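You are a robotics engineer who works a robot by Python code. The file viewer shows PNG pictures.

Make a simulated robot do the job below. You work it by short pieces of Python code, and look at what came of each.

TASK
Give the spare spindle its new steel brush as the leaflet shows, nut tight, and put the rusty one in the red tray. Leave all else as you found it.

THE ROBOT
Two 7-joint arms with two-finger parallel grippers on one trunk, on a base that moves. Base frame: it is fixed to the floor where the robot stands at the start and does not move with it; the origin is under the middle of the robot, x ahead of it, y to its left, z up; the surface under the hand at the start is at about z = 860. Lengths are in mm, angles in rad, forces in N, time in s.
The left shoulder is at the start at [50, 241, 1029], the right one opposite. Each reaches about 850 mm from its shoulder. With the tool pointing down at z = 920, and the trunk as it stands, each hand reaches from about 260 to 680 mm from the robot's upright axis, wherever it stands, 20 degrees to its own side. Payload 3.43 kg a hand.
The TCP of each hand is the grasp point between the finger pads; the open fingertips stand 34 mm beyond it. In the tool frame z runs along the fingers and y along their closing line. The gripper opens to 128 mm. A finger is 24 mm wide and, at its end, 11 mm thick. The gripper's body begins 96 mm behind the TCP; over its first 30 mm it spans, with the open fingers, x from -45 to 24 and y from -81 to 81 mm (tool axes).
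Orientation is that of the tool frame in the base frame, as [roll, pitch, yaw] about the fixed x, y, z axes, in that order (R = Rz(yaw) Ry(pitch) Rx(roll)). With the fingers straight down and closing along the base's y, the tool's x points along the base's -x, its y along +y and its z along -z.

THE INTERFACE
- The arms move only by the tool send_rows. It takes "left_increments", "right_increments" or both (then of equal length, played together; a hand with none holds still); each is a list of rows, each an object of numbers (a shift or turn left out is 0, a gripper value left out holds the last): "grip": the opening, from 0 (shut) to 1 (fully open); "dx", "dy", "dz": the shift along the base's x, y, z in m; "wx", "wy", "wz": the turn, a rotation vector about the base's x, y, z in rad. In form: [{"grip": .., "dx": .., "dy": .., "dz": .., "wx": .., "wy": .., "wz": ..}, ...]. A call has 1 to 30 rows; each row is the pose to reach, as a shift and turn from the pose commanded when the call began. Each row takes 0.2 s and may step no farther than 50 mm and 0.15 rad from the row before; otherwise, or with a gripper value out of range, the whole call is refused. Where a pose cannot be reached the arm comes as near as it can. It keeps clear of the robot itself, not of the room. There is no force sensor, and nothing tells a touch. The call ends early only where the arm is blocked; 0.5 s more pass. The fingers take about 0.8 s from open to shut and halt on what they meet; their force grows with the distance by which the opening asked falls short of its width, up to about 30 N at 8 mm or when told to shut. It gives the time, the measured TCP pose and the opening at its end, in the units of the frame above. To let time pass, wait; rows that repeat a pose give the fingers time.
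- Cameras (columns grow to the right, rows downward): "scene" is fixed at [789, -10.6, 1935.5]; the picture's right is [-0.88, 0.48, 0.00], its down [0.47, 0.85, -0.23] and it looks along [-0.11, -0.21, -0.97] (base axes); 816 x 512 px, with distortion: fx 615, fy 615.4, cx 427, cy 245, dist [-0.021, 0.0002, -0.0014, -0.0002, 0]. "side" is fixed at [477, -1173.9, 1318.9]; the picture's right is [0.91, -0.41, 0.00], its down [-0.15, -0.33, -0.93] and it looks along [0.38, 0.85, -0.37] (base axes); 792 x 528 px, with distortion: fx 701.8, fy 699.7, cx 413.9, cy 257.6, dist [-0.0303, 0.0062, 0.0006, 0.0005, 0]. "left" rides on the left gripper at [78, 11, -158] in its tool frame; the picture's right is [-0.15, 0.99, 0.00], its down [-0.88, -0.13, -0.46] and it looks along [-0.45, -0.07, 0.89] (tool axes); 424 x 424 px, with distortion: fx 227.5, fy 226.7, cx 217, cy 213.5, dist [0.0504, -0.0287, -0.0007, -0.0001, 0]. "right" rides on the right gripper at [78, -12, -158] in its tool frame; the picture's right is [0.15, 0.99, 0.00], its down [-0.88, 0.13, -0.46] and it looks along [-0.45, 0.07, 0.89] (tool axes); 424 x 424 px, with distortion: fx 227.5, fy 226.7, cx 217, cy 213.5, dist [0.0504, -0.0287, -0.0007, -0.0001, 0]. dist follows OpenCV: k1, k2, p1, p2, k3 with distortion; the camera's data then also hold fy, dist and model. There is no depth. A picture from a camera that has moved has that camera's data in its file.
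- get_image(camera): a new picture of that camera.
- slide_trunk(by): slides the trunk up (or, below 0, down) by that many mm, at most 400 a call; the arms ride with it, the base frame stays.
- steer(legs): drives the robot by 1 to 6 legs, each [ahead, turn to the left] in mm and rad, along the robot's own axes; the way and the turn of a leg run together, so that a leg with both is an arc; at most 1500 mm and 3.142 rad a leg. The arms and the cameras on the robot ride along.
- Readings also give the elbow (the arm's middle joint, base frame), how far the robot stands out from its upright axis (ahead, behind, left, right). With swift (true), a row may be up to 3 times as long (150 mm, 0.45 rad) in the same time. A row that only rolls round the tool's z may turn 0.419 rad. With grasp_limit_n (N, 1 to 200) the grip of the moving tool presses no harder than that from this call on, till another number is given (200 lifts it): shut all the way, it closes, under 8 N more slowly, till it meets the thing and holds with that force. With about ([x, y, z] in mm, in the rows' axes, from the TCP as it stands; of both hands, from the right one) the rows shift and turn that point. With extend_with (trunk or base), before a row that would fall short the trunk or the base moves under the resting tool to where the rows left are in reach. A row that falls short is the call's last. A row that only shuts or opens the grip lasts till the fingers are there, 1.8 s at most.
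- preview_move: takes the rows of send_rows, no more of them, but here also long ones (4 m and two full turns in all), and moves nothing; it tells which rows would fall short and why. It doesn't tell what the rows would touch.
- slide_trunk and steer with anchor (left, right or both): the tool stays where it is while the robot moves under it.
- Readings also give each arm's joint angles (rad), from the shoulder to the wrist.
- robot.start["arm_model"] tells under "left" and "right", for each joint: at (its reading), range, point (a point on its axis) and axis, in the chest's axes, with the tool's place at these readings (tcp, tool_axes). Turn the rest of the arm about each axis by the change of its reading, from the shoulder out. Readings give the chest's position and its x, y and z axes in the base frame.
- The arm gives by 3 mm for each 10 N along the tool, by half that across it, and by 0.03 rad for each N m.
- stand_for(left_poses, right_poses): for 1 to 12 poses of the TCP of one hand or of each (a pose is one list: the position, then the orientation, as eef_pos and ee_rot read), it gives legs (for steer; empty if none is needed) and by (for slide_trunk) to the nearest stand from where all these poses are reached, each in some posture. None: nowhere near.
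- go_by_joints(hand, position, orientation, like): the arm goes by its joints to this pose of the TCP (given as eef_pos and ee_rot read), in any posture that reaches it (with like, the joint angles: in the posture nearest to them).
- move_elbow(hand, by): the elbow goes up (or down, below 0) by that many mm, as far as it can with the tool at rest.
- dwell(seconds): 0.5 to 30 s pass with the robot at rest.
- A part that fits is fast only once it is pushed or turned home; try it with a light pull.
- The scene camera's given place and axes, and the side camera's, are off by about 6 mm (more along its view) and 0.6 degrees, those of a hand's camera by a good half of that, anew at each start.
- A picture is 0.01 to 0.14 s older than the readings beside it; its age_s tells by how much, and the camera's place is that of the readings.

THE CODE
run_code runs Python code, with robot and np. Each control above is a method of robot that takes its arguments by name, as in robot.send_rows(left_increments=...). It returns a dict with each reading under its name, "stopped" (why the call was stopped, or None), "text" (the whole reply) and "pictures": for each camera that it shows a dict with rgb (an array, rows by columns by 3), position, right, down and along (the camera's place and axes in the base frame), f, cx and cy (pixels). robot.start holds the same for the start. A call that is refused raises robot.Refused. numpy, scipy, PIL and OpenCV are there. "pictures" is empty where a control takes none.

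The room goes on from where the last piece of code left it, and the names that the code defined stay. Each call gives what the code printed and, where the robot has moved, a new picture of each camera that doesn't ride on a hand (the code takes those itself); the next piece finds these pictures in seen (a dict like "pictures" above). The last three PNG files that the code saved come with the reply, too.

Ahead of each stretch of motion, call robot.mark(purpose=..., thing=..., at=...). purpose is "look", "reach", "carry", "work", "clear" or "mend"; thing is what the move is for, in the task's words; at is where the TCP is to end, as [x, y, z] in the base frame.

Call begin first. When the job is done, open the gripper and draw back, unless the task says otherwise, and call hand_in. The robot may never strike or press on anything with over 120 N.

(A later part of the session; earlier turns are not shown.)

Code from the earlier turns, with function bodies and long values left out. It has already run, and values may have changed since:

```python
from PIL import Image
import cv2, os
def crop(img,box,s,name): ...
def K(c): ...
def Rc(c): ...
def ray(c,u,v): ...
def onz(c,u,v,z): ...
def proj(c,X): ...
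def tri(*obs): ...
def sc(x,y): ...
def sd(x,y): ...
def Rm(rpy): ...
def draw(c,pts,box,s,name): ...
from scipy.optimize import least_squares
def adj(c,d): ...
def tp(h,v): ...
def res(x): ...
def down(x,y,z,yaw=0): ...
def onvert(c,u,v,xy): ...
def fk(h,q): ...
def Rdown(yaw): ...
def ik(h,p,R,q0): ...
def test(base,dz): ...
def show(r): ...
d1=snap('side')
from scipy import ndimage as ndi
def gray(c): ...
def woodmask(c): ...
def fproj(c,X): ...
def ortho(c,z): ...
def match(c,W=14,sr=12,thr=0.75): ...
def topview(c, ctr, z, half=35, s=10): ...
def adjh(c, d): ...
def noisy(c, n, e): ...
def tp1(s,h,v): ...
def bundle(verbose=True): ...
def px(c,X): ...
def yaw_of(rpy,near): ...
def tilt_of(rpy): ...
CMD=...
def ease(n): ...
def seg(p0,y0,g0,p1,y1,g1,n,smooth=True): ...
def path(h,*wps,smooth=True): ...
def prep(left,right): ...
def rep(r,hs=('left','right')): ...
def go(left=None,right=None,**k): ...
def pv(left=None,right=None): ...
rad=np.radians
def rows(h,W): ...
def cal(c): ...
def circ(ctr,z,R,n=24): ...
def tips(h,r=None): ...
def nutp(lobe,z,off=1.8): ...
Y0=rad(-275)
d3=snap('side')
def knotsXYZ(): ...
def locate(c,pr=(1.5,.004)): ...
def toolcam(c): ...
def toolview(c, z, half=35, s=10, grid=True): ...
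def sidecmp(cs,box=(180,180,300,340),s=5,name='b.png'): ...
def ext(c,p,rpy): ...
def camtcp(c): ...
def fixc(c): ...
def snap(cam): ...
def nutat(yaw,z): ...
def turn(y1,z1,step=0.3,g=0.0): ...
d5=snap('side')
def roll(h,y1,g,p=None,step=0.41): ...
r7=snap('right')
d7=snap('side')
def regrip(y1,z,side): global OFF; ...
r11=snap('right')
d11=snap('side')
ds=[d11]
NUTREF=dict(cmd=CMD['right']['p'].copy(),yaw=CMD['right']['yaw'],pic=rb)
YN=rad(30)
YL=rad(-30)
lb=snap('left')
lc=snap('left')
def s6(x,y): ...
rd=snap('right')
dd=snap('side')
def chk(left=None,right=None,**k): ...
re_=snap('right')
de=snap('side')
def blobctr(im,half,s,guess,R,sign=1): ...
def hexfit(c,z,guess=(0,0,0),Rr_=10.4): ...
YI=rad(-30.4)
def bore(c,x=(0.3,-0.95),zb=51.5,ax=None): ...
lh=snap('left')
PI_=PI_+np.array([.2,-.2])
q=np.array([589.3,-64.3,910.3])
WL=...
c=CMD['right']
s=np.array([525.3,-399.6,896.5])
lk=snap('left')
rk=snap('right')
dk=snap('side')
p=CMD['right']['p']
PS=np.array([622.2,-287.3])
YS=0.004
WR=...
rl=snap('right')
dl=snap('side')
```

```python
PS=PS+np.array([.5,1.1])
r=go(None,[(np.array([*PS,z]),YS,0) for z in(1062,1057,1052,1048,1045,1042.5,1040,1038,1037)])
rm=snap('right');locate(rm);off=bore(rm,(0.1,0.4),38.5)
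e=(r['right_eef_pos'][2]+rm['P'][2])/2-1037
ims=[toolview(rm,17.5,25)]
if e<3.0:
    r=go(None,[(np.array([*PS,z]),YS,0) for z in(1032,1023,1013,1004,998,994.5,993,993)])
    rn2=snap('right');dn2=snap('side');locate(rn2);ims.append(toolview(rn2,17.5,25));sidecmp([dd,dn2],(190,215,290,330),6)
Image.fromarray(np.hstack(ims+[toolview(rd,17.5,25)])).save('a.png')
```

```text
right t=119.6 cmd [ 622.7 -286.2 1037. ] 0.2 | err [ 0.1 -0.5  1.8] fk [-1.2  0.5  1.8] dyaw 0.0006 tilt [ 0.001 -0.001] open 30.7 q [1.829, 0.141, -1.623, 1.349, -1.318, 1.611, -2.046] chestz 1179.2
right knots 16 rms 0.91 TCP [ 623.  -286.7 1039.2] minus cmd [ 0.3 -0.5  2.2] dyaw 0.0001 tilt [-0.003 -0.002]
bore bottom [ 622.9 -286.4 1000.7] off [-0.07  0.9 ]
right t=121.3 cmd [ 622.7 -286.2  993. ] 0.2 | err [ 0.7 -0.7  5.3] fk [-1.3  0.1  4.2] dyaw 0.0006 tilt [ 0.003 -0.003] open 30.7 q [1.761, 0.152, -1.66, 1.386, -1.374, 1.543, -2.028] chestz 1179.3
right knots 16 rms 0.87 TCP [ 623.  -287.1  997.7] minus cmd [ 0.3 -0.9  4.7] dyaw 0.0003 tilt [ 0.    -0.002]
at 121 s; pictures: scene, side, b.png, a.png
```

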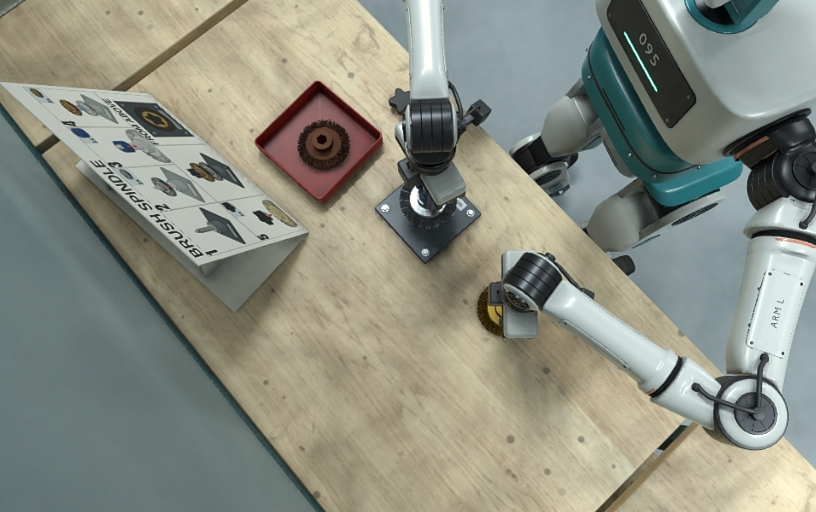

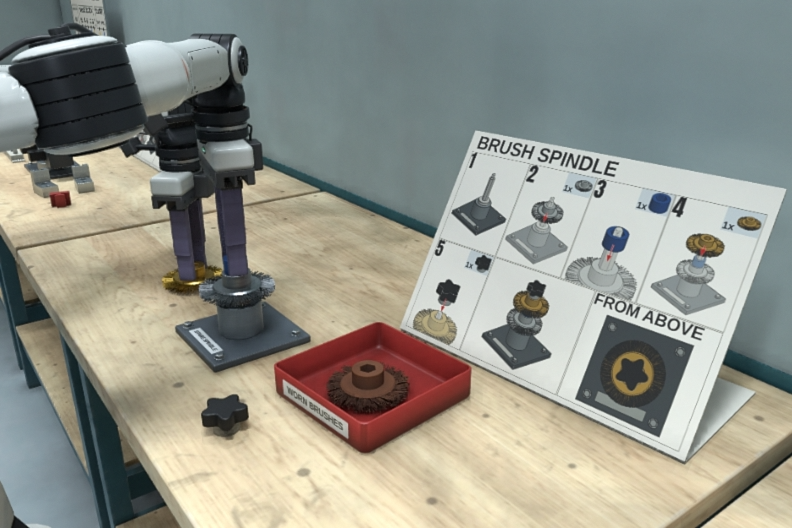

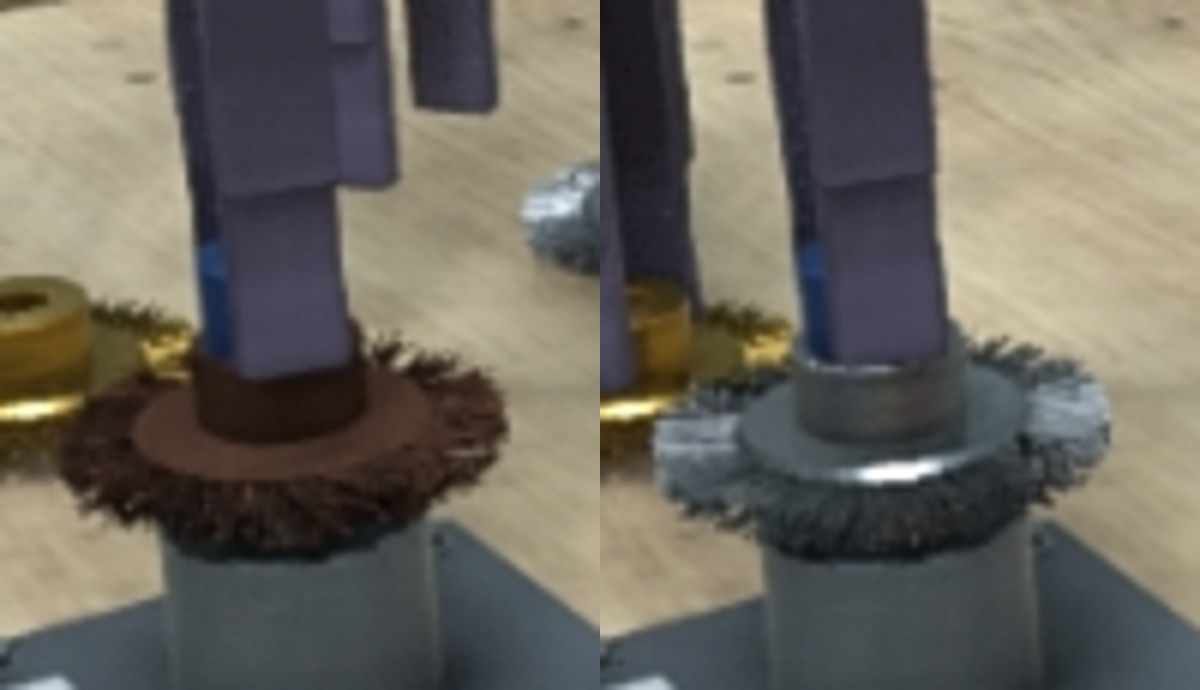

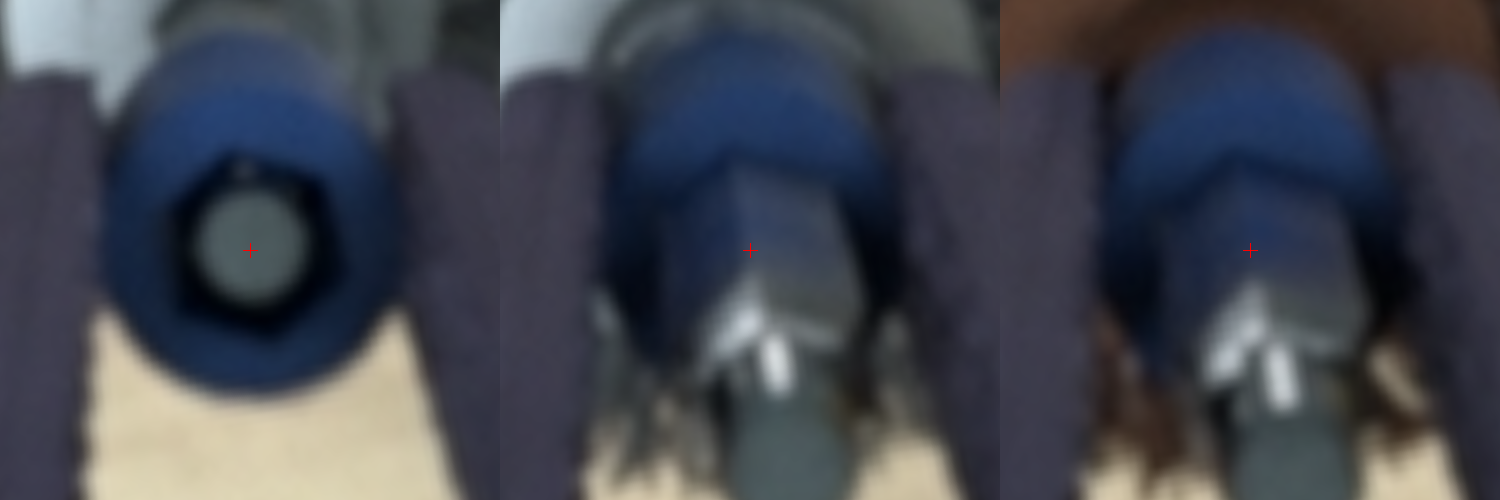

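```python
robot.mark(purpose='carry',thing='brass brush onto the spindle (right hand goes for the nut)',at=[623.7,-286.6,1030])
p=CMD['right']['p']+[0,0,2.5]
WR=[(p,YS,0.28),(p,YS,0.37),(p,YS,0.37),(p+[0,0,14],YS,0.38),(p+[0,0,45],YS,0.40),(p+[-1,-4,70],YS,0.42)]
WR+=seg(WR[-1][0],YS,.42,[590,-400,1045],rad(18),.5,3,False)+seg([590,-400,1045],rad(18),.5,[564,-484,965],YN,.5,3,False)
n_=np.array([561.8,-492.3,899.7])
WR+=[(np.array([*n_[:2],z]),YN,.5) for z in(940,918,905,899.7)]+[(n_,YN,g) for g in(.46,.41,.3,0,0,0)]
p=CMD['left']['p']
WL=[(p,YL,0)]*7+[(p+[0,0,8],YL,0),(p+[0,0,40],YL,0)]+seg(p+[0,0,40],YL,0,[596,-110,1040],YL,0,3,False)+seg([596,-110,1040],YL,0,[608,-195,1086],YI,0,2,False)+seg([608,-195,1086],YI,0,[620,-277,1086],YI,0,2,False)+[(np.array([*PI_,z]),YI,0) for z in(1084,1082,1081)]
r=chk(WL,WR)
lm=snap('left');ro=snap('right');locate(lm);locate(ro)
x,im=hexfit(lm,20,(0.3,-0.9,rad(16)));print(x[:2],np.degrees(x[2]));x2,im2=hexfit(lk,20,(0.3,-0.9,rad(16)));print(x2[:2],np.degrees(x2[2]))
off=bore(lm,(0.4,-1.05),52)
Image.fromarray(np.vstack([np.hstack([toolview(lm,20,30),toolview(lh,20,30)]),np.hstack([toolview(ro,12.5,30),toolview(NUTREF['pic'],12.5,30)])])).save('a.png')
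```

```text
left t=126.1 cmd [ 621.  -285.5 1081. ] -30.4 | err [ 4.1 -1.2 -0.1] fk [ 2.3  0.1 -0.1] dyaw 0.0080 tilt [-0.     0.001] open 36.9 q [1.805, 0.168, -1.456, 1.326, -1.377, 1.775, -2.368] chestz 1179.1
right t=126.1 cmd [ 561.8 -492.3  899.7] 30.0 | err [ 0.6 -2.1  0. ] fk [-0.2 -0.1  0.4] dyaw -0.0030 tilt [0.002 0.001] open 47.5 q [1.593, 0.82, -1.737, 1.885, -1.599, 1.422, -2.702] chestz 1179.1
left knots 18 rms 0.56 TCP [ 623.9 -286.9 1081.1] minus cmd [ 2.9 -1.4  0.1] dyaw 0.0058 tilt [0.001 0.002]
right knots 11 rms 0.47 TCP [ 563.2 -493.5  900.8] minus cmd [ 1.4 -1.2  1.1] dyaw -0.0041 tilt [0.003 0.003]
[ 0.34291406 -1.00087147] 16.962064884653373
[ 0.2299087  -1.16770649] 16.32170965359853
bore bottom [ 622.9 -287.6 1029.1] off [-0.1  -0.25]
at 126 s; pictures: scene, side, a.png
```

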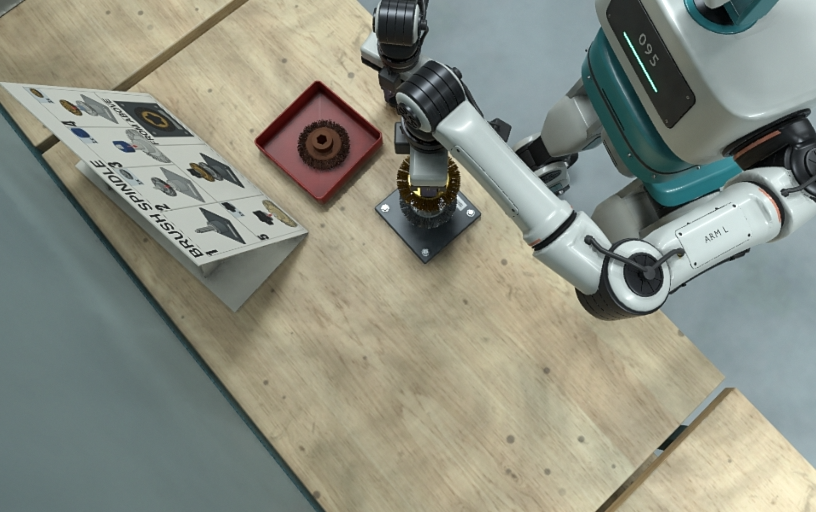

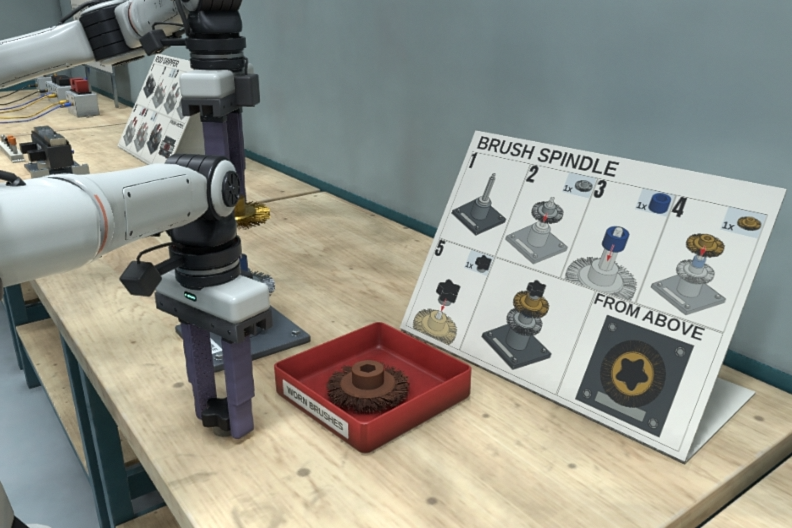

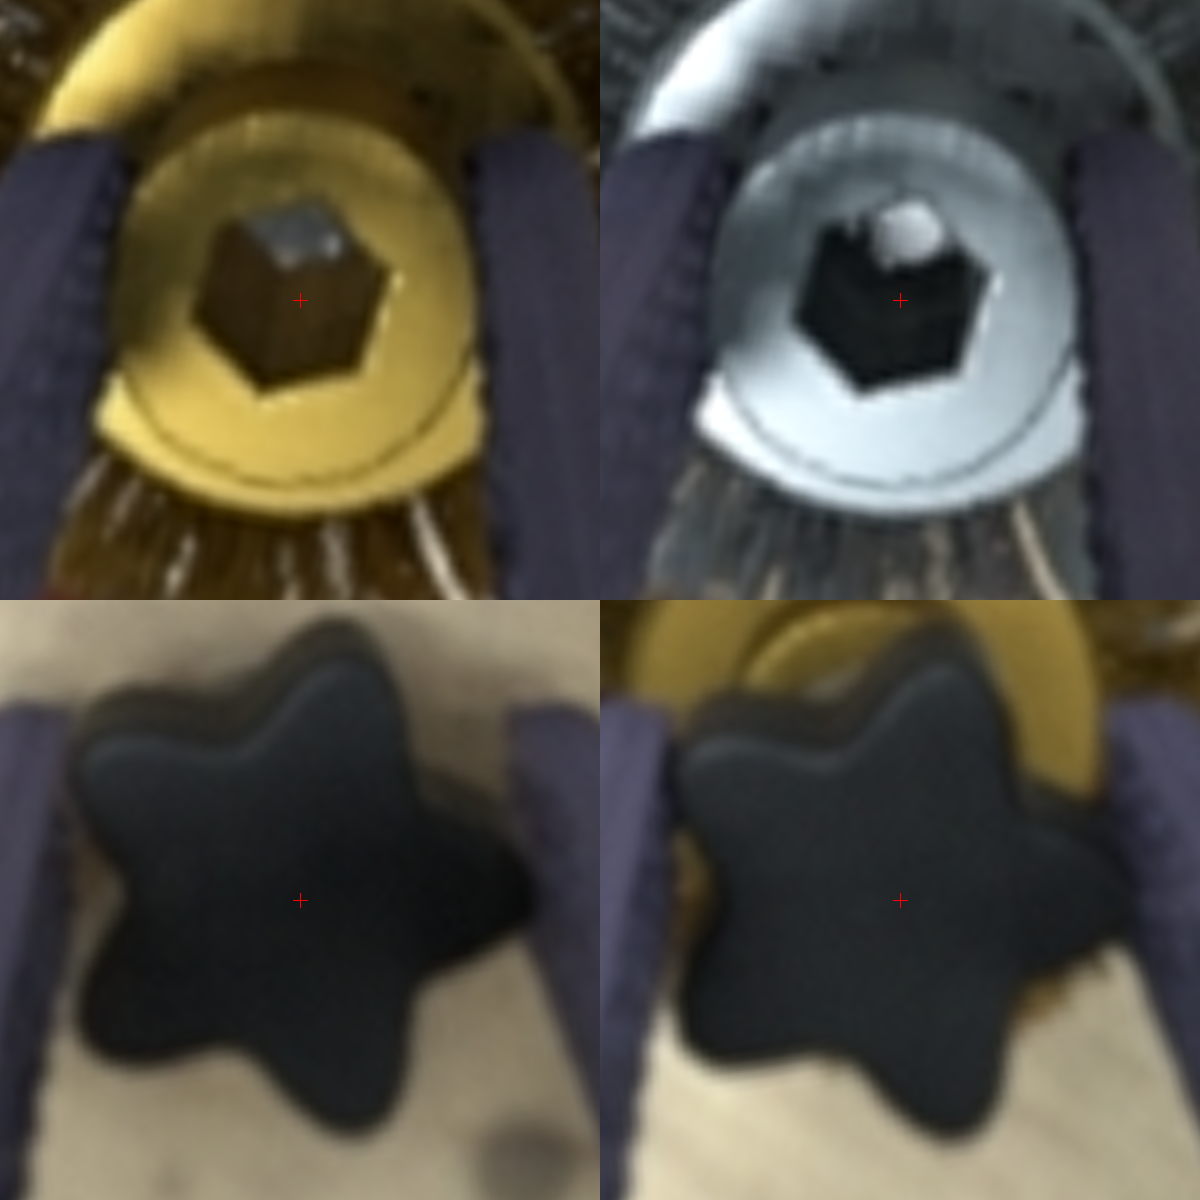

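```python
robot.mark(purpose='carry',thing='brass brush onto the spindle',at=[623.7,-286.6,1030])
PB=PI_+np.array([.3,.2])
r=go([(np.array([*PB,z]),YI,0) for z in(1078,1072,1066,1062,1059,1056.5,1054,1052,1050)])
lo=snap('left');locate(lo);bore(lo,(0.4,-1.05),52)
e=(r['left_eef_pos'][2]+lo['P'][2])/2-1050;ims=[toolview(lo,20,25)]
if e<2.2:
    r=go([(np.array([*PB,z]),YI,0) for z in(1046,1040,1034,1030.5,1028.5,1028.5)])
    lp=snap('left');locate(lp);bore(lp,(0.4,-1.05),52);ims.append(toolview(lp,20,25))
Image.fromarray(np.hstack(ims+[toolview(lb,20,25)])).save('a.png')
```

```text
left t=128.3 cmd [ 621.3 -285.3 1050. ] -30.4 | err [ 1.6 -1.6  0.2] fk [ 0.8 -0.6 -0.1] dyaw 0.0080 tilt [0.001 0.003] open 36.9 q [1.754, 0.183, -1.482, 1.374, -1.414, 1.726, -2.353] chestz 1179.1
left knots 17 rms 0.73 TCP [ 623.1 -286.1 1050.5] minus cmd [ 1.8 -0.8  0.5] dyaw 0.0059 tilt [-0.001  0.001]
bore bottom [ 622.1 -286.9  998.5] off [-0.88  0.4 ]
left t=129.6 cmd [ 621.3 -285.3 1028.5] -30.4 | err [ 1.  -2.3  2.5] fk [ 1.2 -0.2  2.5] dyaw 0.0080 tilt [-0.001 -0.001] open 36.9 q [1.723, 0.194, -1.499, 1.4, -1.44, 1.693, -2.34] chestz 1179.2
left knots 19 rms 0.61 TCP [ 622.9 -286.1 1030.9] minus cmd [ 1.6 -0.8  2.4] dyaw 0.0064 tilt [-0.002 -0.001]
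bore bottom [ 622.1 -286.9  978.9] off [-0.89  0.44]
at 130 s; pictures: scene, side, a.png
```

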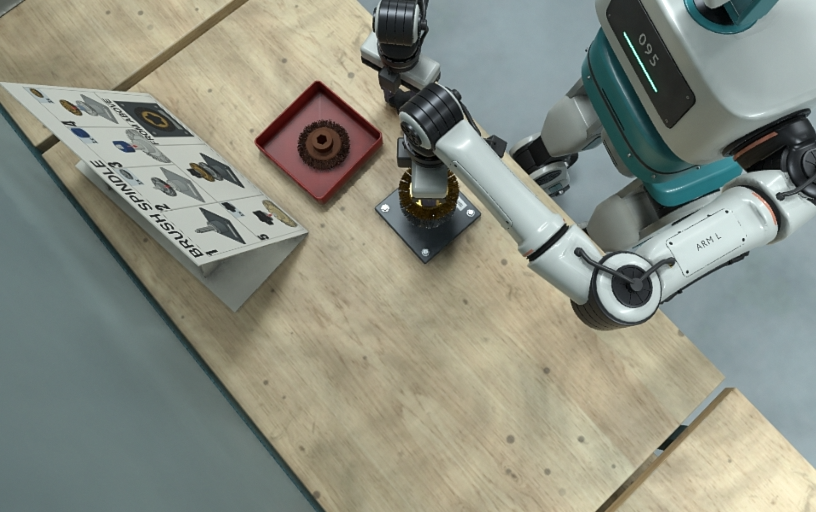

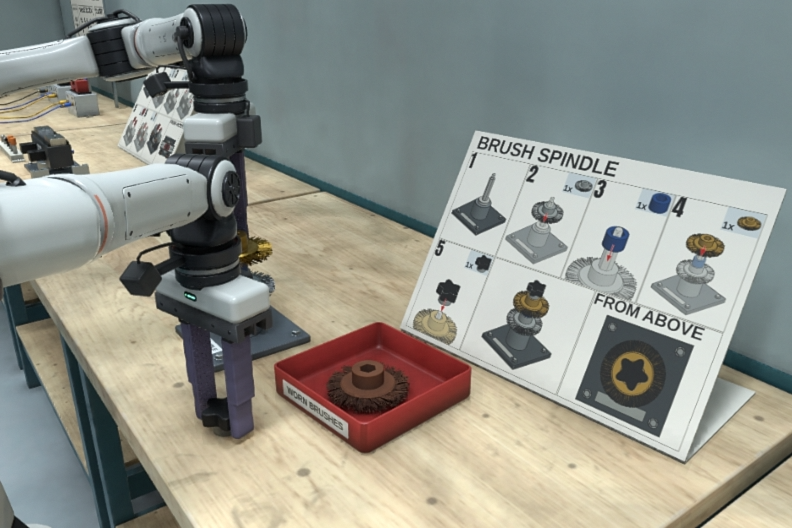

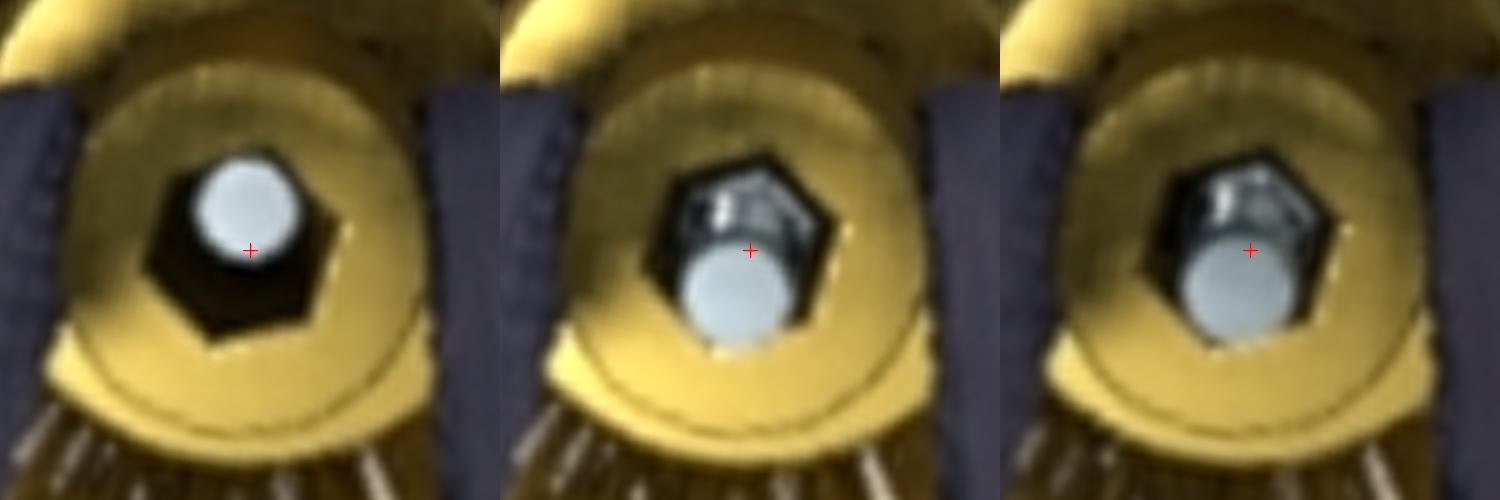

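```python
robot.mark(purpose='carry',thing='nut onto the spindle (left hand lets go and draws back)',at=[622,-287,1061])
p=CMD['left']['p']+[0,0,2]
WL=[(p,YI,0.33),(p,YI,0.43),(p,YI,0.43),(p+[0,0,14],YI,0.44),(p+[0,0,42],YI,0.5)]+seg(p+[0,0,42],YI,.5,[550,-25,1140],rad(-8),1.0,8,True)
p=CMD['right']['p'];PN=np.array([620.7,-287.0]);Y1=rad(49)
WR=[(p,YN,0)]*6+[(p+[0,0,8],YN,0),(p+[0,0,40],YN,0)]+seg(p+[0,0,40],YN,0,[574,-450,1025],rad(32),0,2,False)+seg([574,-450,1025],rad(32),0,[596,-375,1076],rad(39),0,2,False)+seg([596,-375,1076],rad(39),0,[617,-299,1077],rad(47.5),0,2,False)+[(np.array([*PN,z]),Y1,0) for z in(1073,1069,1067,1067)]
r=chk(WL,WR)
rp=snap('right');dp=snap('side');locate(rp);off=bore(rp,(0.1,-1.6),42)
for c in (NUTREF['pic'],r7,r11): bore(c,(0.0,-1.6),42)
Image.fromarray(np.hstack([toolview(rp,12.5,40,8),toolview(NUTREF['pic'],12.5,40,8)])).save('a.png');sidecmp([dp,ds[-1],d1],(195,185,275,305),6)
```

```text
left t=133.5 cmd [ 550.  -25. 1140.] -8.0 | err [ 2.  -0.3 -0.1] fk [ 1.2  0.1 -0.8] dyaw 0.0000 tilt [ 0.003 -0.   ] open 125.9 q [2.098, 0.988, -1.552, 1.92, -1.126, 1.894, -2.169] chestz 1177.9
right t=133.5 cmd [ 620.7 -287.  1067. ] 49.0 | err [ 0.9 -0.7  0. ] fk [ 0.5 -0.9 -0.7] dyaw -0.0006 tilt [0.005 0.001] open 47.5 q [1.834, 0.14, -1.539, 1.321, -1.33, 1.695, -2.899] chestz 1177.9
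right knots 23 rms 0.56 TCP [ 622.2 -287.6 1067.3] minus cmd [ 1.5 -0.6  0.3] dyaw 0.0001 tilt [0.003 0.002]
bore bottom [ 623.3 -288.6 1025.3] off [ 0.29 -1.27]
bore bottom [ 623.2 -288.1 1021.5] off [ 0.2  -0.84]
bore bottom [ 622.9 -287.8 1013.5] off [-0.08 -0.47]
bore bottom [ 622.5 -288.1 1015.7] off [-0.51 -0.84]
at 134 s; pictures: scene, side, a.png, b.png
```

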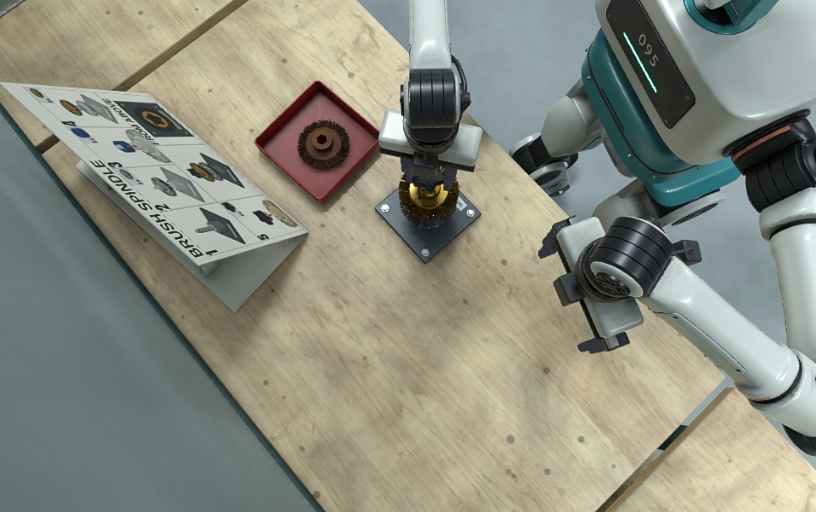

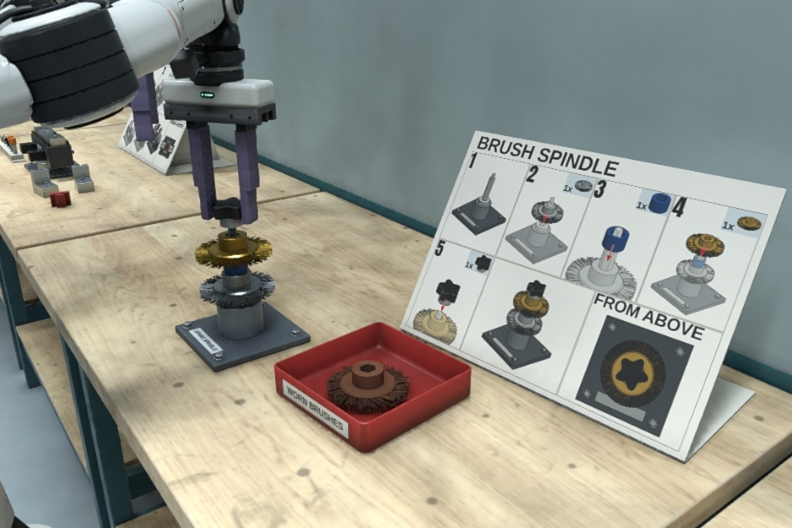

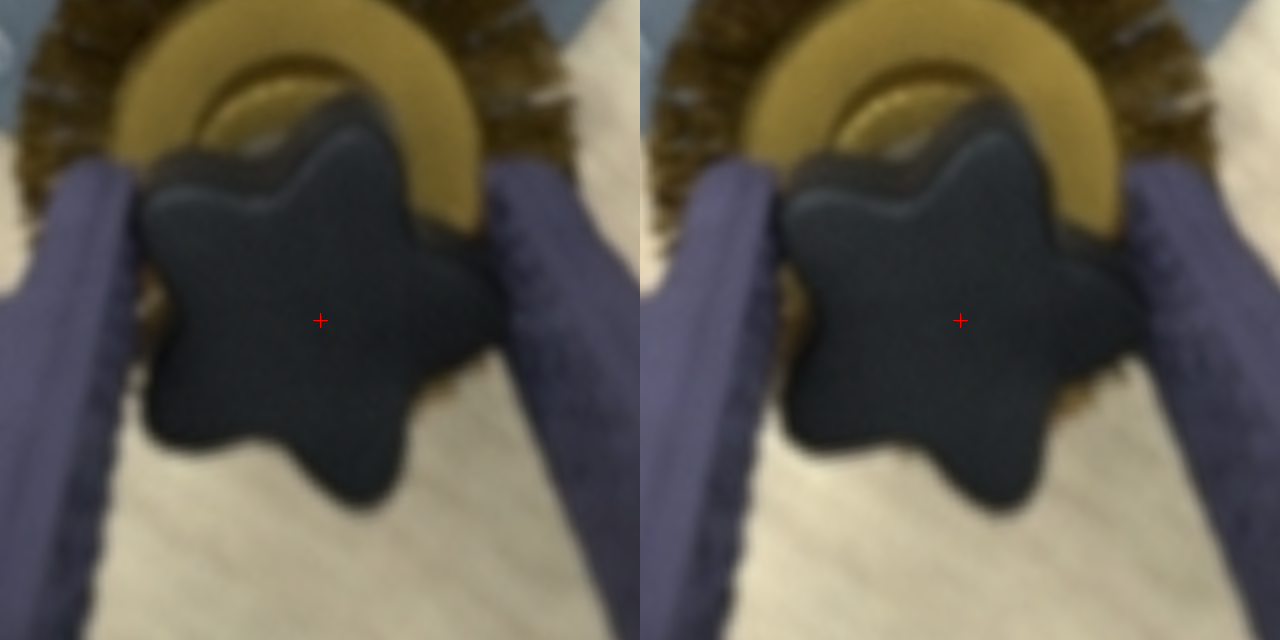

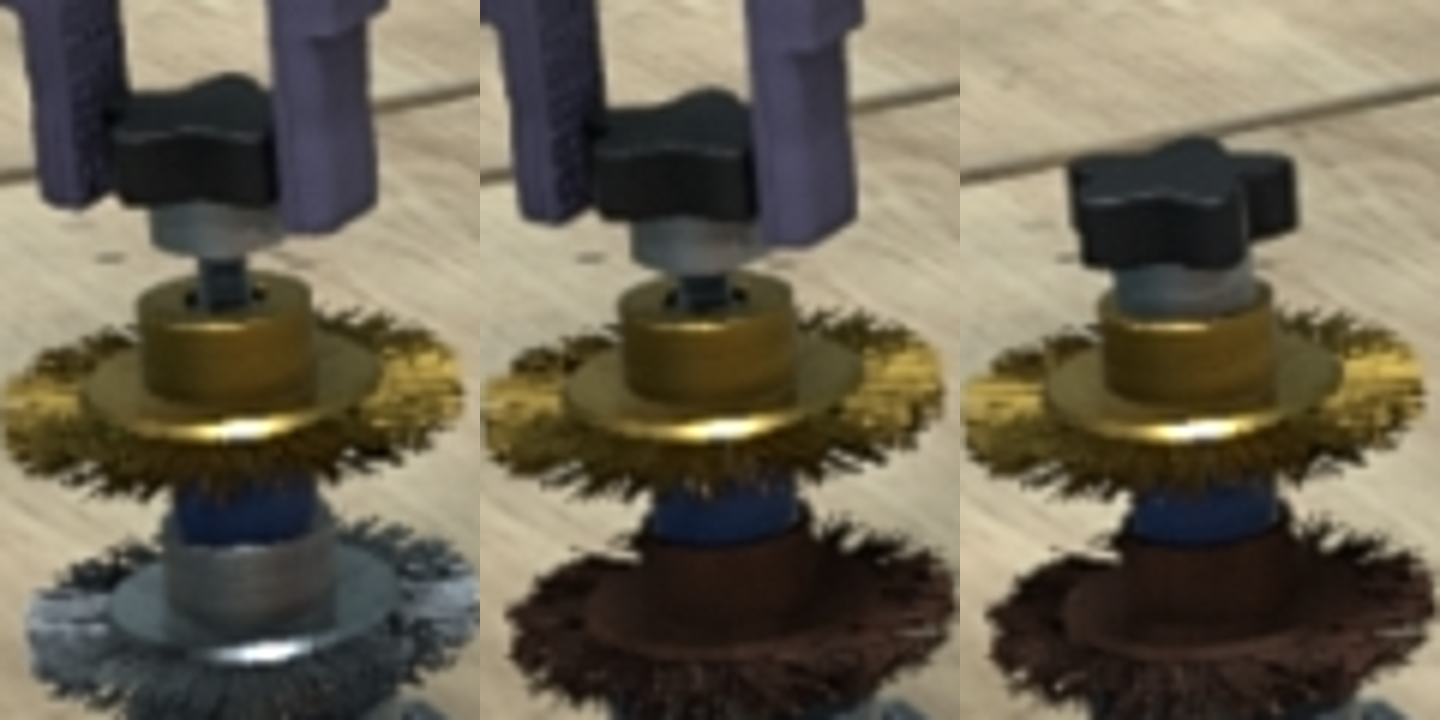

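```python
robot.mark(purpose='work',thing='nut (screw on and tighten)',at=[622,-287,1052])
BR=np.array([1.5,0.25]);OFF=-1.6
p=nutat(Y1,0)[:2]
r=go(None,[(np.array([*p,z]),Y1,0) for z in(1065,1062.5,1060.5,1059.3,1059.3)])
rq=snap('right');dq=snap('side');locate(rq);bore(rq,(0.1,-1.6),42)
r=go(None,turn(Y0,1057.3,step=0.25),swift=True)
rr=snap('right');dr=snap('side');locate(rr,(1.5,.02));bore(rr,(0.1,-1.6),42)
Image.fromarray(np.hstack([toolview(rq,12.5,40,8),toolview(rr,12.5,40,8)])).save('a.png');sidecmp([dq,dr,ds[-2]],(195,185,275,275),6)
```

```text
right t=134.6 cmd [ 620.3 -286.5 1059.3] 49.0 | err [1.6 0.4 1.9] fk [0.2 0.5 1.7] dyaw -0.0006 tilt [ 0.006 -0.001] open 47.6 q [1.826, 0.141, -1.543, 1.332, -1.337, 1.684, -2.892] chestz 1177.9
right knots 22 rms 1.01 TCP [ 621.4 -286.1 1061.2] minus cmd [1.1 0.4 1.9] dyaw 0.0001 tilt [ 0.005 -0.002]
bore bottom [ 622.6 -287.  1019.1] off [-0.37  0.32]
right t=139.9 cmd [ 619.9 -287.4 1057.3] -275.0 | err [1.2 0.  1.8] fk [0.7 0.8 2.1] dyaw 0.0041 tilt [ 0.003 -0.001] open 47.5 q [2.265, 0.002, -2.201, 1.333, -0.703, 1.274, 2.51] chestz 1178.2
right knots 23 rms 0.55 TCP [ 621.3 -286.9 1059.5] minus cmd [1.4 0.5 2.2] dyaw 0.0123 tilt [0.001 0.   ]
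bore bottom [ 622.9 -287.  1017.5] off [-0.12  0.25]
at 140 s; pictures: scene, side, a.png, b.png
```

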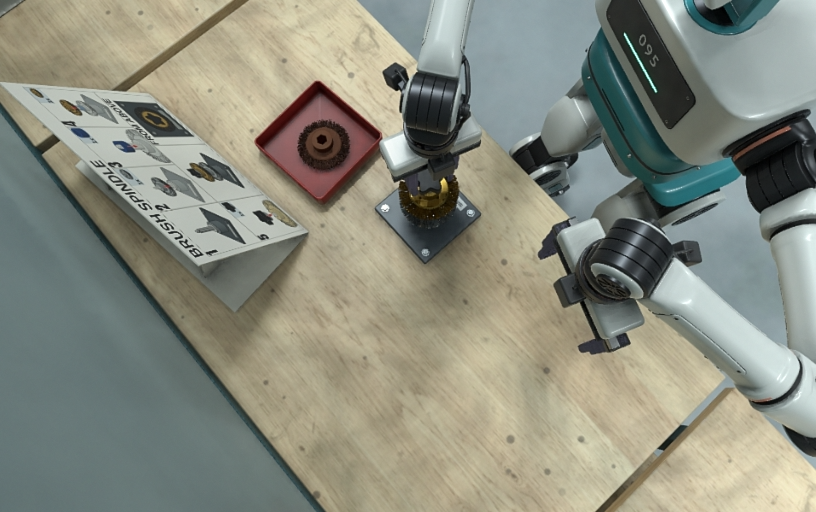

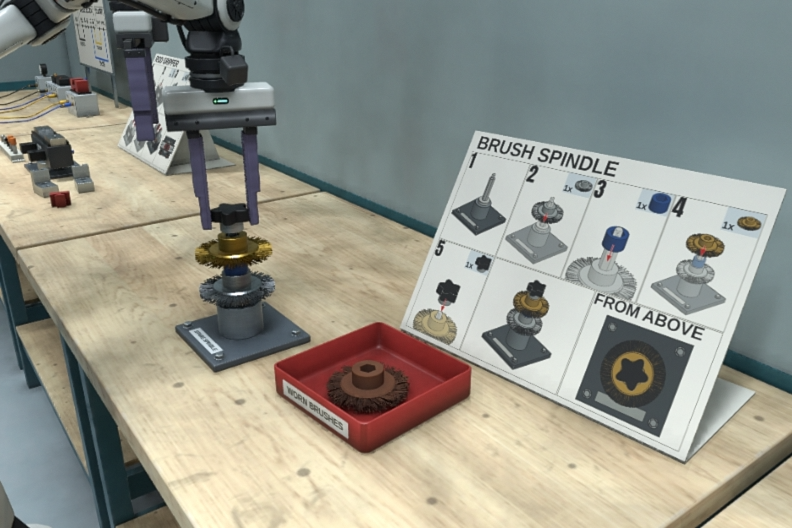

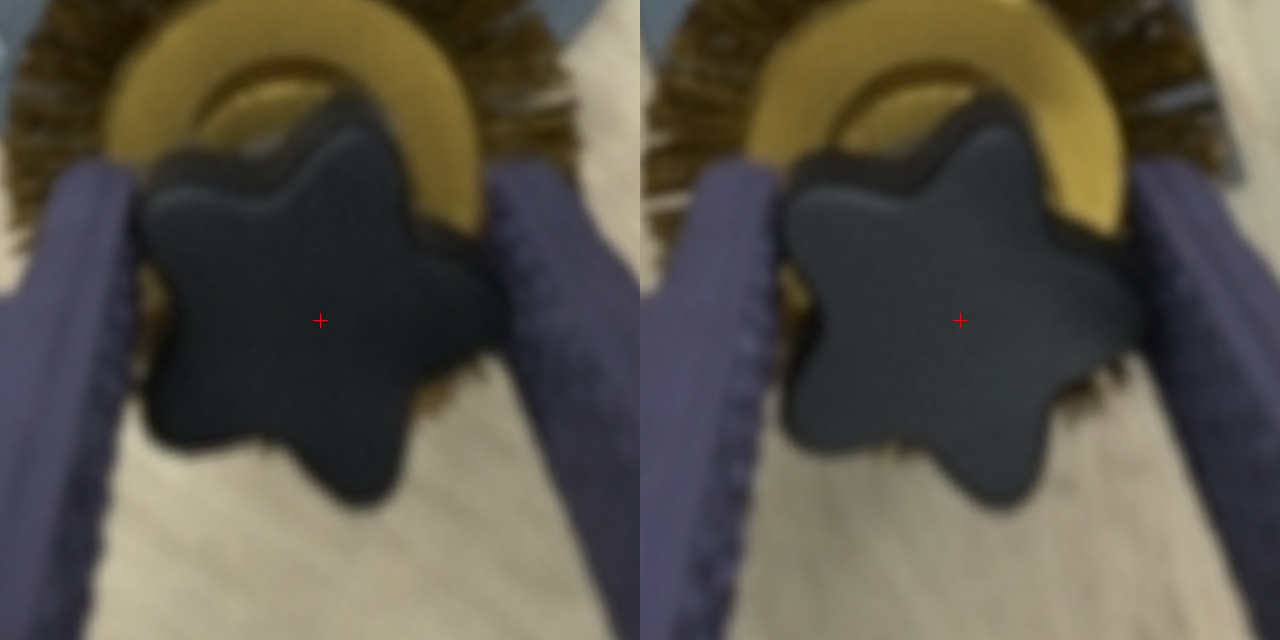

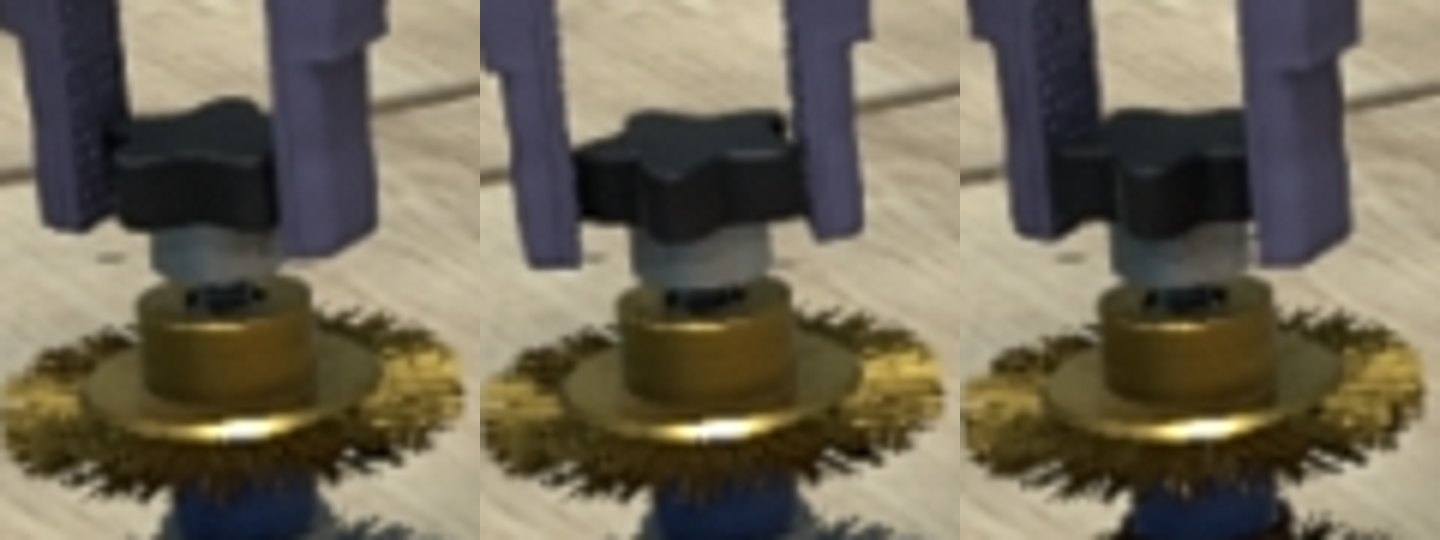

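```python
p=CMD['right']['p'].copy();p[2]=1062.0
r=go(None,[(p,Y0,0),(p,Y0,0)])
rt=snap('right');locate(rt)
if rt['P'][2]<1061.0:
    side=1;z=1059.0;TS_=[dr];DOWN=324
    for k in range(3):
        r=regrip(Y1,z,side)
        ra=snap('right');locate(ra,(1.5,.02))
        r=go(None,turn(Y0,z-2.2),swift=True);DOWN+=324
        rb=snap('right');TS_.append(snap('side'));locate(rb,(1.5,.02))
        drop=ra['P'][2]-rb['P'][2];print('DOWN',DOWN,'drop',drop.round(1))
        if drop<0.6 or r['stopped'] or abs(r['right_opening']-47.6)>0.8: break
        side=-side;z-=1.7
    Image.fromarray(np.hstack([toolview(ra,12.5),toolview(rb,12.5)])).save('a.png')
    sidecmp(TS_+[d3],(200,190,265,255),5)
```

```text
right t=140.4 cmd [ 619.9 -287.4 1062. ] -275.0 | err [ 1.2  0.  -2.9] fk [ 1.4  0.7 -1.8] dyaw 0.0031 tilt [ 0.003 -0.001] open 47.5 q [2.269, 0.003, -2.201, 1.337, -0.703, 1.274, 2.513] chestz 1178.5
right knots 22 rms 0.64 TCP [ 621.4 -286.9 1059.6] minus cmd [ 1.5  0.5 -2.4] dyaw 0.0016 tilt [0.001 0.001]
right t=145.9 cmd [ 623.6 -289.4 1059. ] 49.0 | err [-0.7 -0.5  2.2] fk [-1.1  0.4  1.2] dyaw 0.0044 tilt [0.006 0.004] open 47.5 q [1.827, 0.143, -1.553, 1.323, -1.33, 1.681, -2.909] chestz 1178.5
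right knots 23 rms 0.75 TCP [ 623.3 -289.2 1060.3] minus cmd [-0.3  0.2  1.3] dyaw 0.0036 tilt [0.004 0.005]
right t=150.4 cmd [ 624.3 -287.8 1056.8] -275.0 | err [-0.2  0.6  1.9] fk [ 1.7 -0.2  1.8] dyaw 0.0001 tilt [-0.002  0.004] open 47.5 q [2.253, -0.003, -2.199, 1.309, -0.709, 1.292, 2.505] chestz 1177.3
right knots 24 rms 0.63 TCP [ 624.6 -288.8 1058.8] minus cmd [ 0.4 -1.   2. ] dyaw 0.0223 tilt [-0.004  0.005]
DOWN 648 drop 1.5
right t=155.7 cmd [ 620.3 -286.5 1057.3] 49.0 | err [1.1 0.  1.8] fk [0.4 0.1 3. ] dyaw 0.0044 tilt [ 0.004 -0.004] open 47.5 q [1.831, 0.141, -1.55, 1.337, -1.333, 1.681, -2.894] chestz 1177.4
right knots 23 rms 0.92 TCP [ 620.7 -286.9 1059.2] minus cmd [ 0.4 -0.4  1.9] dyaw 0.002 tilt [ 0.002 -0.003]
right t=160.2 cmd [ 619.9 -287.4 1055.1] -275.0 | err [0.9 0.  2.6] fk [ 1.4 -0.4  2.3] dyaw -0.0009 tilt [-0.003 -0.001] open 47.5 q [2.246, 0.01, -2.178, 1.335, -0.74, 1.285, 2.532] chestz 1178.8
right knots 23 rms 0.74 TCP [ 621.4 -288.4 1057.5] minus cmd [ 1.5 -0.9  2.4] dyaw 0.0254 tilt [-0.002 -0.   ]
DOWN 972 drop 1.7
right t=165.5 cmd [ 623.6 -289.4 1055.6] 49.0 | err [-1.1 -1.8  1.1] fk [-0.8 -1.2  0.9] dyaw 0.0044 tilt [0.005 0.003] open 47.6 q [1.806, 0.147, -1.536, 1.332, -1.354, 1.689, -2.901] chestz 1179.2
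right knots 23 rms 0.8 TCP [ 622.8 -289.4 1056.3] minus cmd [-0.8  0.   0.7] dyaw 0.0037 tilt [0.003 0.003]
right t=170.1 cmd [ 624.3 -287.8 1053.4] -275.0 | err [-0.2 -1.3  1.2] fk [ 0.2 -2.1  2. ] dyaw -0.0029 tilt [-0.003  0.003] open 47.6 q [2.224, 0.012, -2.166, 1.318, -0.759, 1.3, 2.538] chestz 1179.7
right knots 22 rms 0.75 TCP [ 624.1 -288.8 1054.5] minus cmd [-0.2 -1.   1.1] dyaw 0.0004 tilt [-0.006  0.002]
DOWN 1296 drop 1.8
at 170 s; pictures: scene, side, a.png, b.png
```

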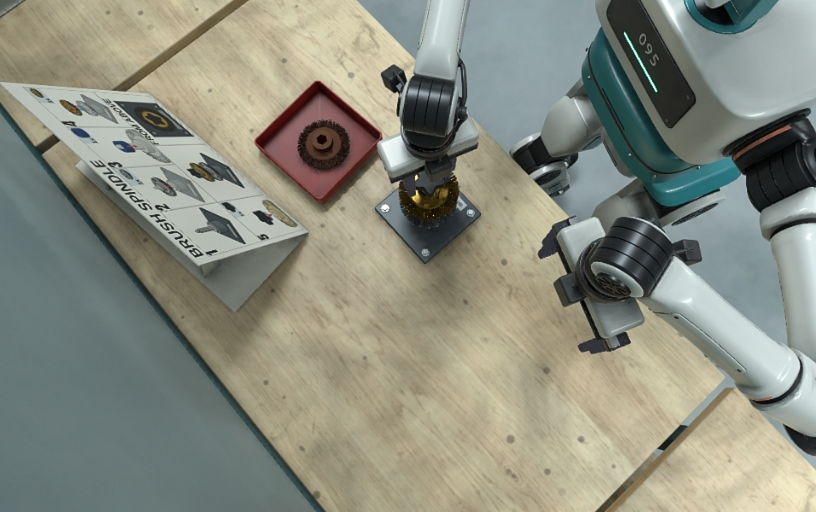

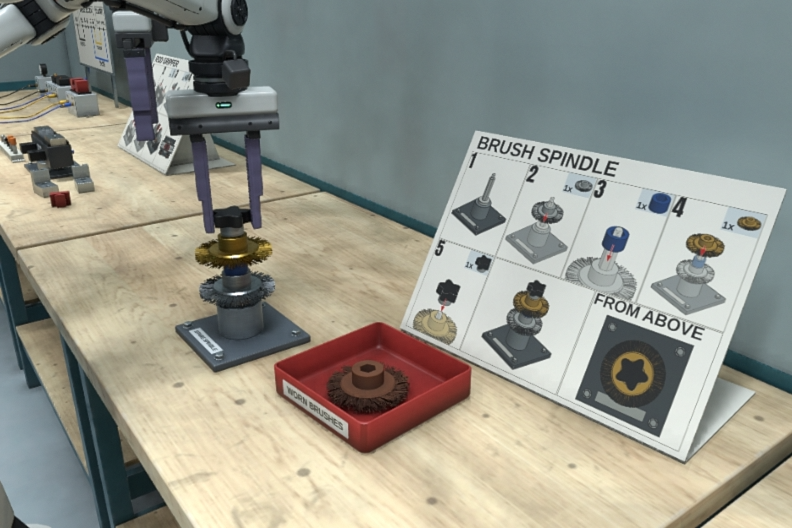

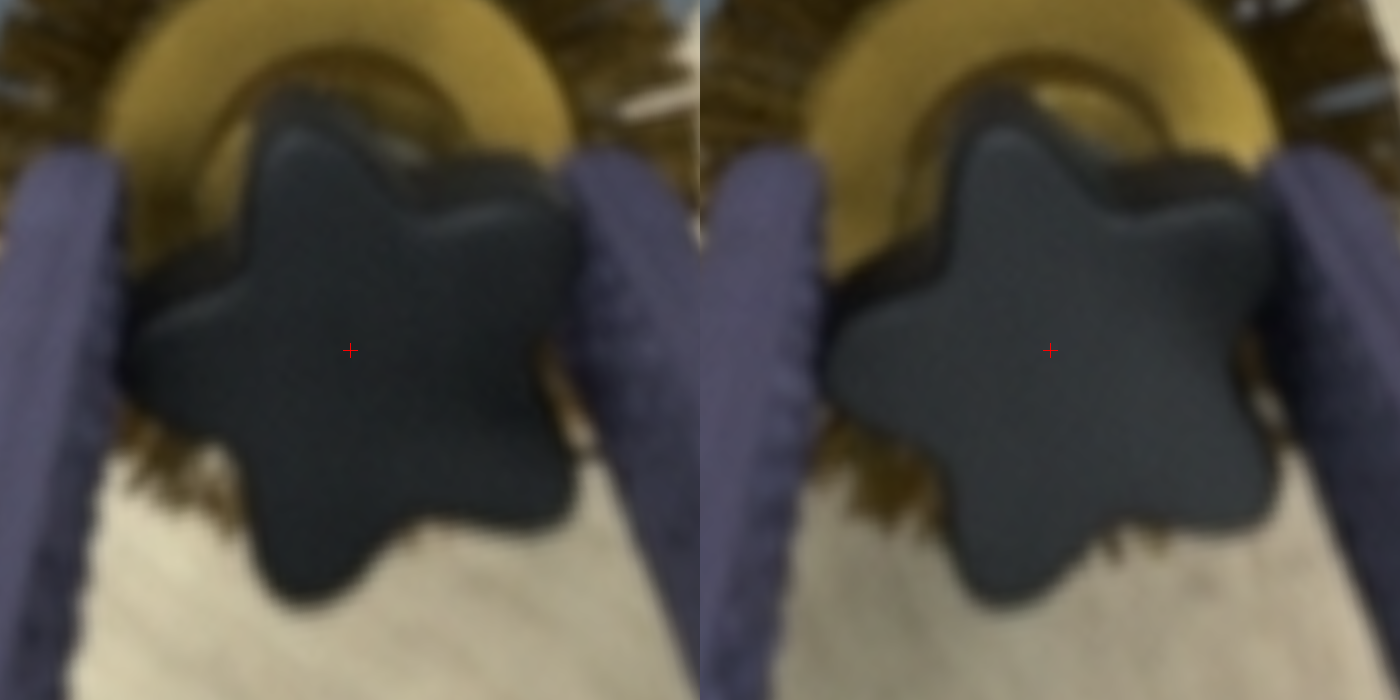

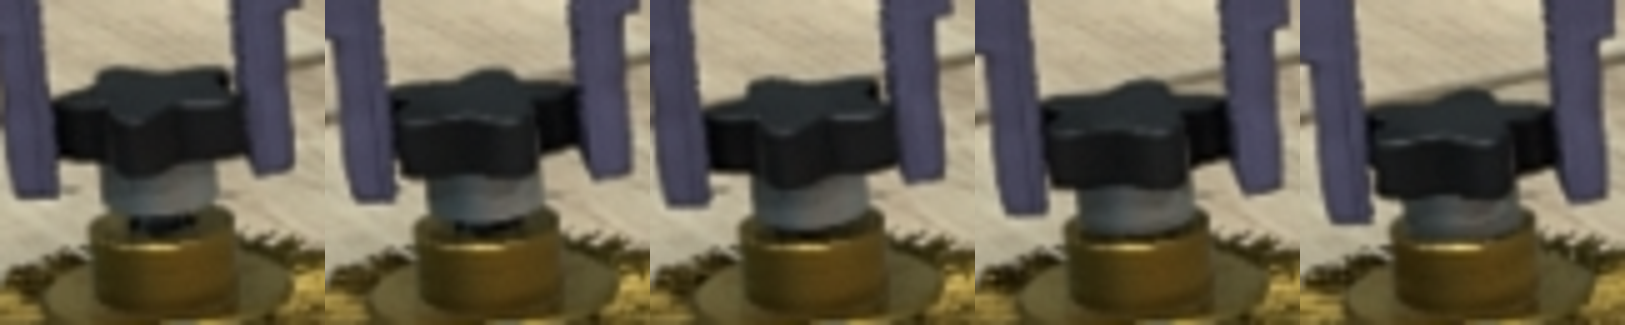

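```python
def vshift(a,b,box):
    A=gray(a);B=gray(b);x0,y0,x1,y1=box;yy,xx=np.mgrid[y0:y1,x0:x1]
    A=cv2.GaussianBlur(A,(0,0),.6);B=cv2.GaussianBlur(B,(0,0),.6);T=A[y0:y1,x0:x1];best=None
    for g in np.arange(-5,6,1.):
        f=lambda s:(ndi.map_coordinates(B,[yy+s[0],xx+s[1]],order=3,prefilter=False)*s[2]-ndi.map_coordinates(A,[yy,xx],order=3,prefilter=False)).ravel()
        o=least_squares(f,[g,0,1],loss='soft_l1',f_scale=5)
        if best is None or o.cost<best.cost: best=o
    return best.x.round(2)
bx=(219,210,243,231)
print('1296->tight',vshift(TS_[3],d3,bx),vshift(TS_[3],d1,bx),'1296->648',vshift(TS_[3],TS_[1],bx),'972->324',vshift(TS_[2],TS_[0],bx))
print('unscrew 648->0',vshift(d7,d3,(219,210,240,229)),'1296->648',vshift(d11,d7,(219,208,240,227)))
```

```text
1296->tight [2.01 0.26 1.01] [2.02 0.05 0.96] 1296->648 [-2.2  -0.19  0.99] 972->324 [-2.44 -0.18  1.  ]
unscrew 648->0 [2.55 0.12 0.88] 1296->648 [2.19 0.3  0.98]
at 170 s; pictures: none, as the robot has not moved
```

```python
BR=np.array([1.0,-0.2])
r=regrip(Y1,1053.6,-1)
ra=snap('right');locate(ra,(1.5,.02))
r=go(None,turn(Y0,1051.6),swift=True);DOWN+=324
rb=snap('right');TS_.append(snap('side'));locate(rb,(1.5,.02))
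print('1620->972',vshift(TS_[4],TS_[2],bx),' vs unscrew 324',vshift(TS_[4],d5,(221,210,238,231)))
if abs(r['right_opening']-47.6)<0.6 and abs(yaw_of(r['right_ee_rot'],Y0)-Y0)<0.015:
    r=regrip(Y1,1051.8,1)
    ra2=snap('right');locate(ra2,(1.5,.02))
    r=go(None,turn(rad(49-170),1050.8,step=0.25),swift=True)
    rb2=snap('right');dz=snap('side');locate(rb2,(1.5,.02))
    Image.fromarray(np.hstack([toolview(ra2,12.5),toolview(rb2,12.5)])).save('a.png')
    sidecmp([TS_[4],dz,d3],(200,190,265,255),7)
```

```text
right t=175.4 cmd [ 620.8 -286.1 1053.6] 49.0 | err [0.8 0.4 1.8] fk [ 0.6 -1.   2. ] dyaw -0.0026 tilt [0.003 0.001] open 47.6 q [1.812, 0.138, -1.545, 1.335, -1.351, 1.682, -2.885] chestz 1179.3
right knots 22 rms 0.58 TCP [ 621.7 -286.  1055.1] minus cmd [0.9 0.  1.5] dyaw -0.0032 tilt [-0.001  0.002]
right t=179.9 cmd [ 620.4 -287.  1051.6] -275.0 | err [ 1.6 -0.3  2.8] fk [ 0.8 -0.9  2.7] dyaw -0.0009 tilt [-0.001  0.003] open 47.6 q [2.227, 0.019, -2.159, 1.339, -0.764, 1.29, 2.55] chestz 1179.5
right knots 23 rms 0.59 TCP [ 621.5 -287.6 1053.6] minus cmd [ 1.1 -0.6  2. ] dyaw 0.0085 tilt [-0.     0.002]
1620->972 [-2.24 -0.18  0.98]  vs unscrew 324 [-0.81  0.22  1.2 ]
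right t=185.1 cmd [ 624.1 -288.9 1051.8] 49.0 | err [-2.  -0.1  1.2] fk [-0.7  0.8  2. ] dyaw 0.0034 tilt [0.005 0.007] open 47.6 q [1.801, 0.143, -1.539, 1.326, -1.356, 1.684, -2.904] chestz 1179.4
right knots 22 rms 0.63 TCP [ 623.8 -288.4 1053.1] minus cmd [-0.3  0.6  1.3] dyaw 0.0023 tilt [0.004 0.007]
right t=188.2 cmd [ 619.6 -285.7 1050.8] -121.0 | err [3.2 1.6 1.1] fk [2.9 1.3 1.5] dyaw 0.0082 tilt [ 0.    -0.009] open 47.6 q [1.974, 0.122, -1.782, 1.342, -1.152, 1.511, 0.024] chestz 1178.7
right knots 23 rms 0.79 TCP [ 621.6 -285.6 1052.2] minus cmd [2.  0.  1.4] dyaw 0.0229 tilt [ 0.    -0.009]
at 188 s; pictures: scene, side, a.png, b.png
```

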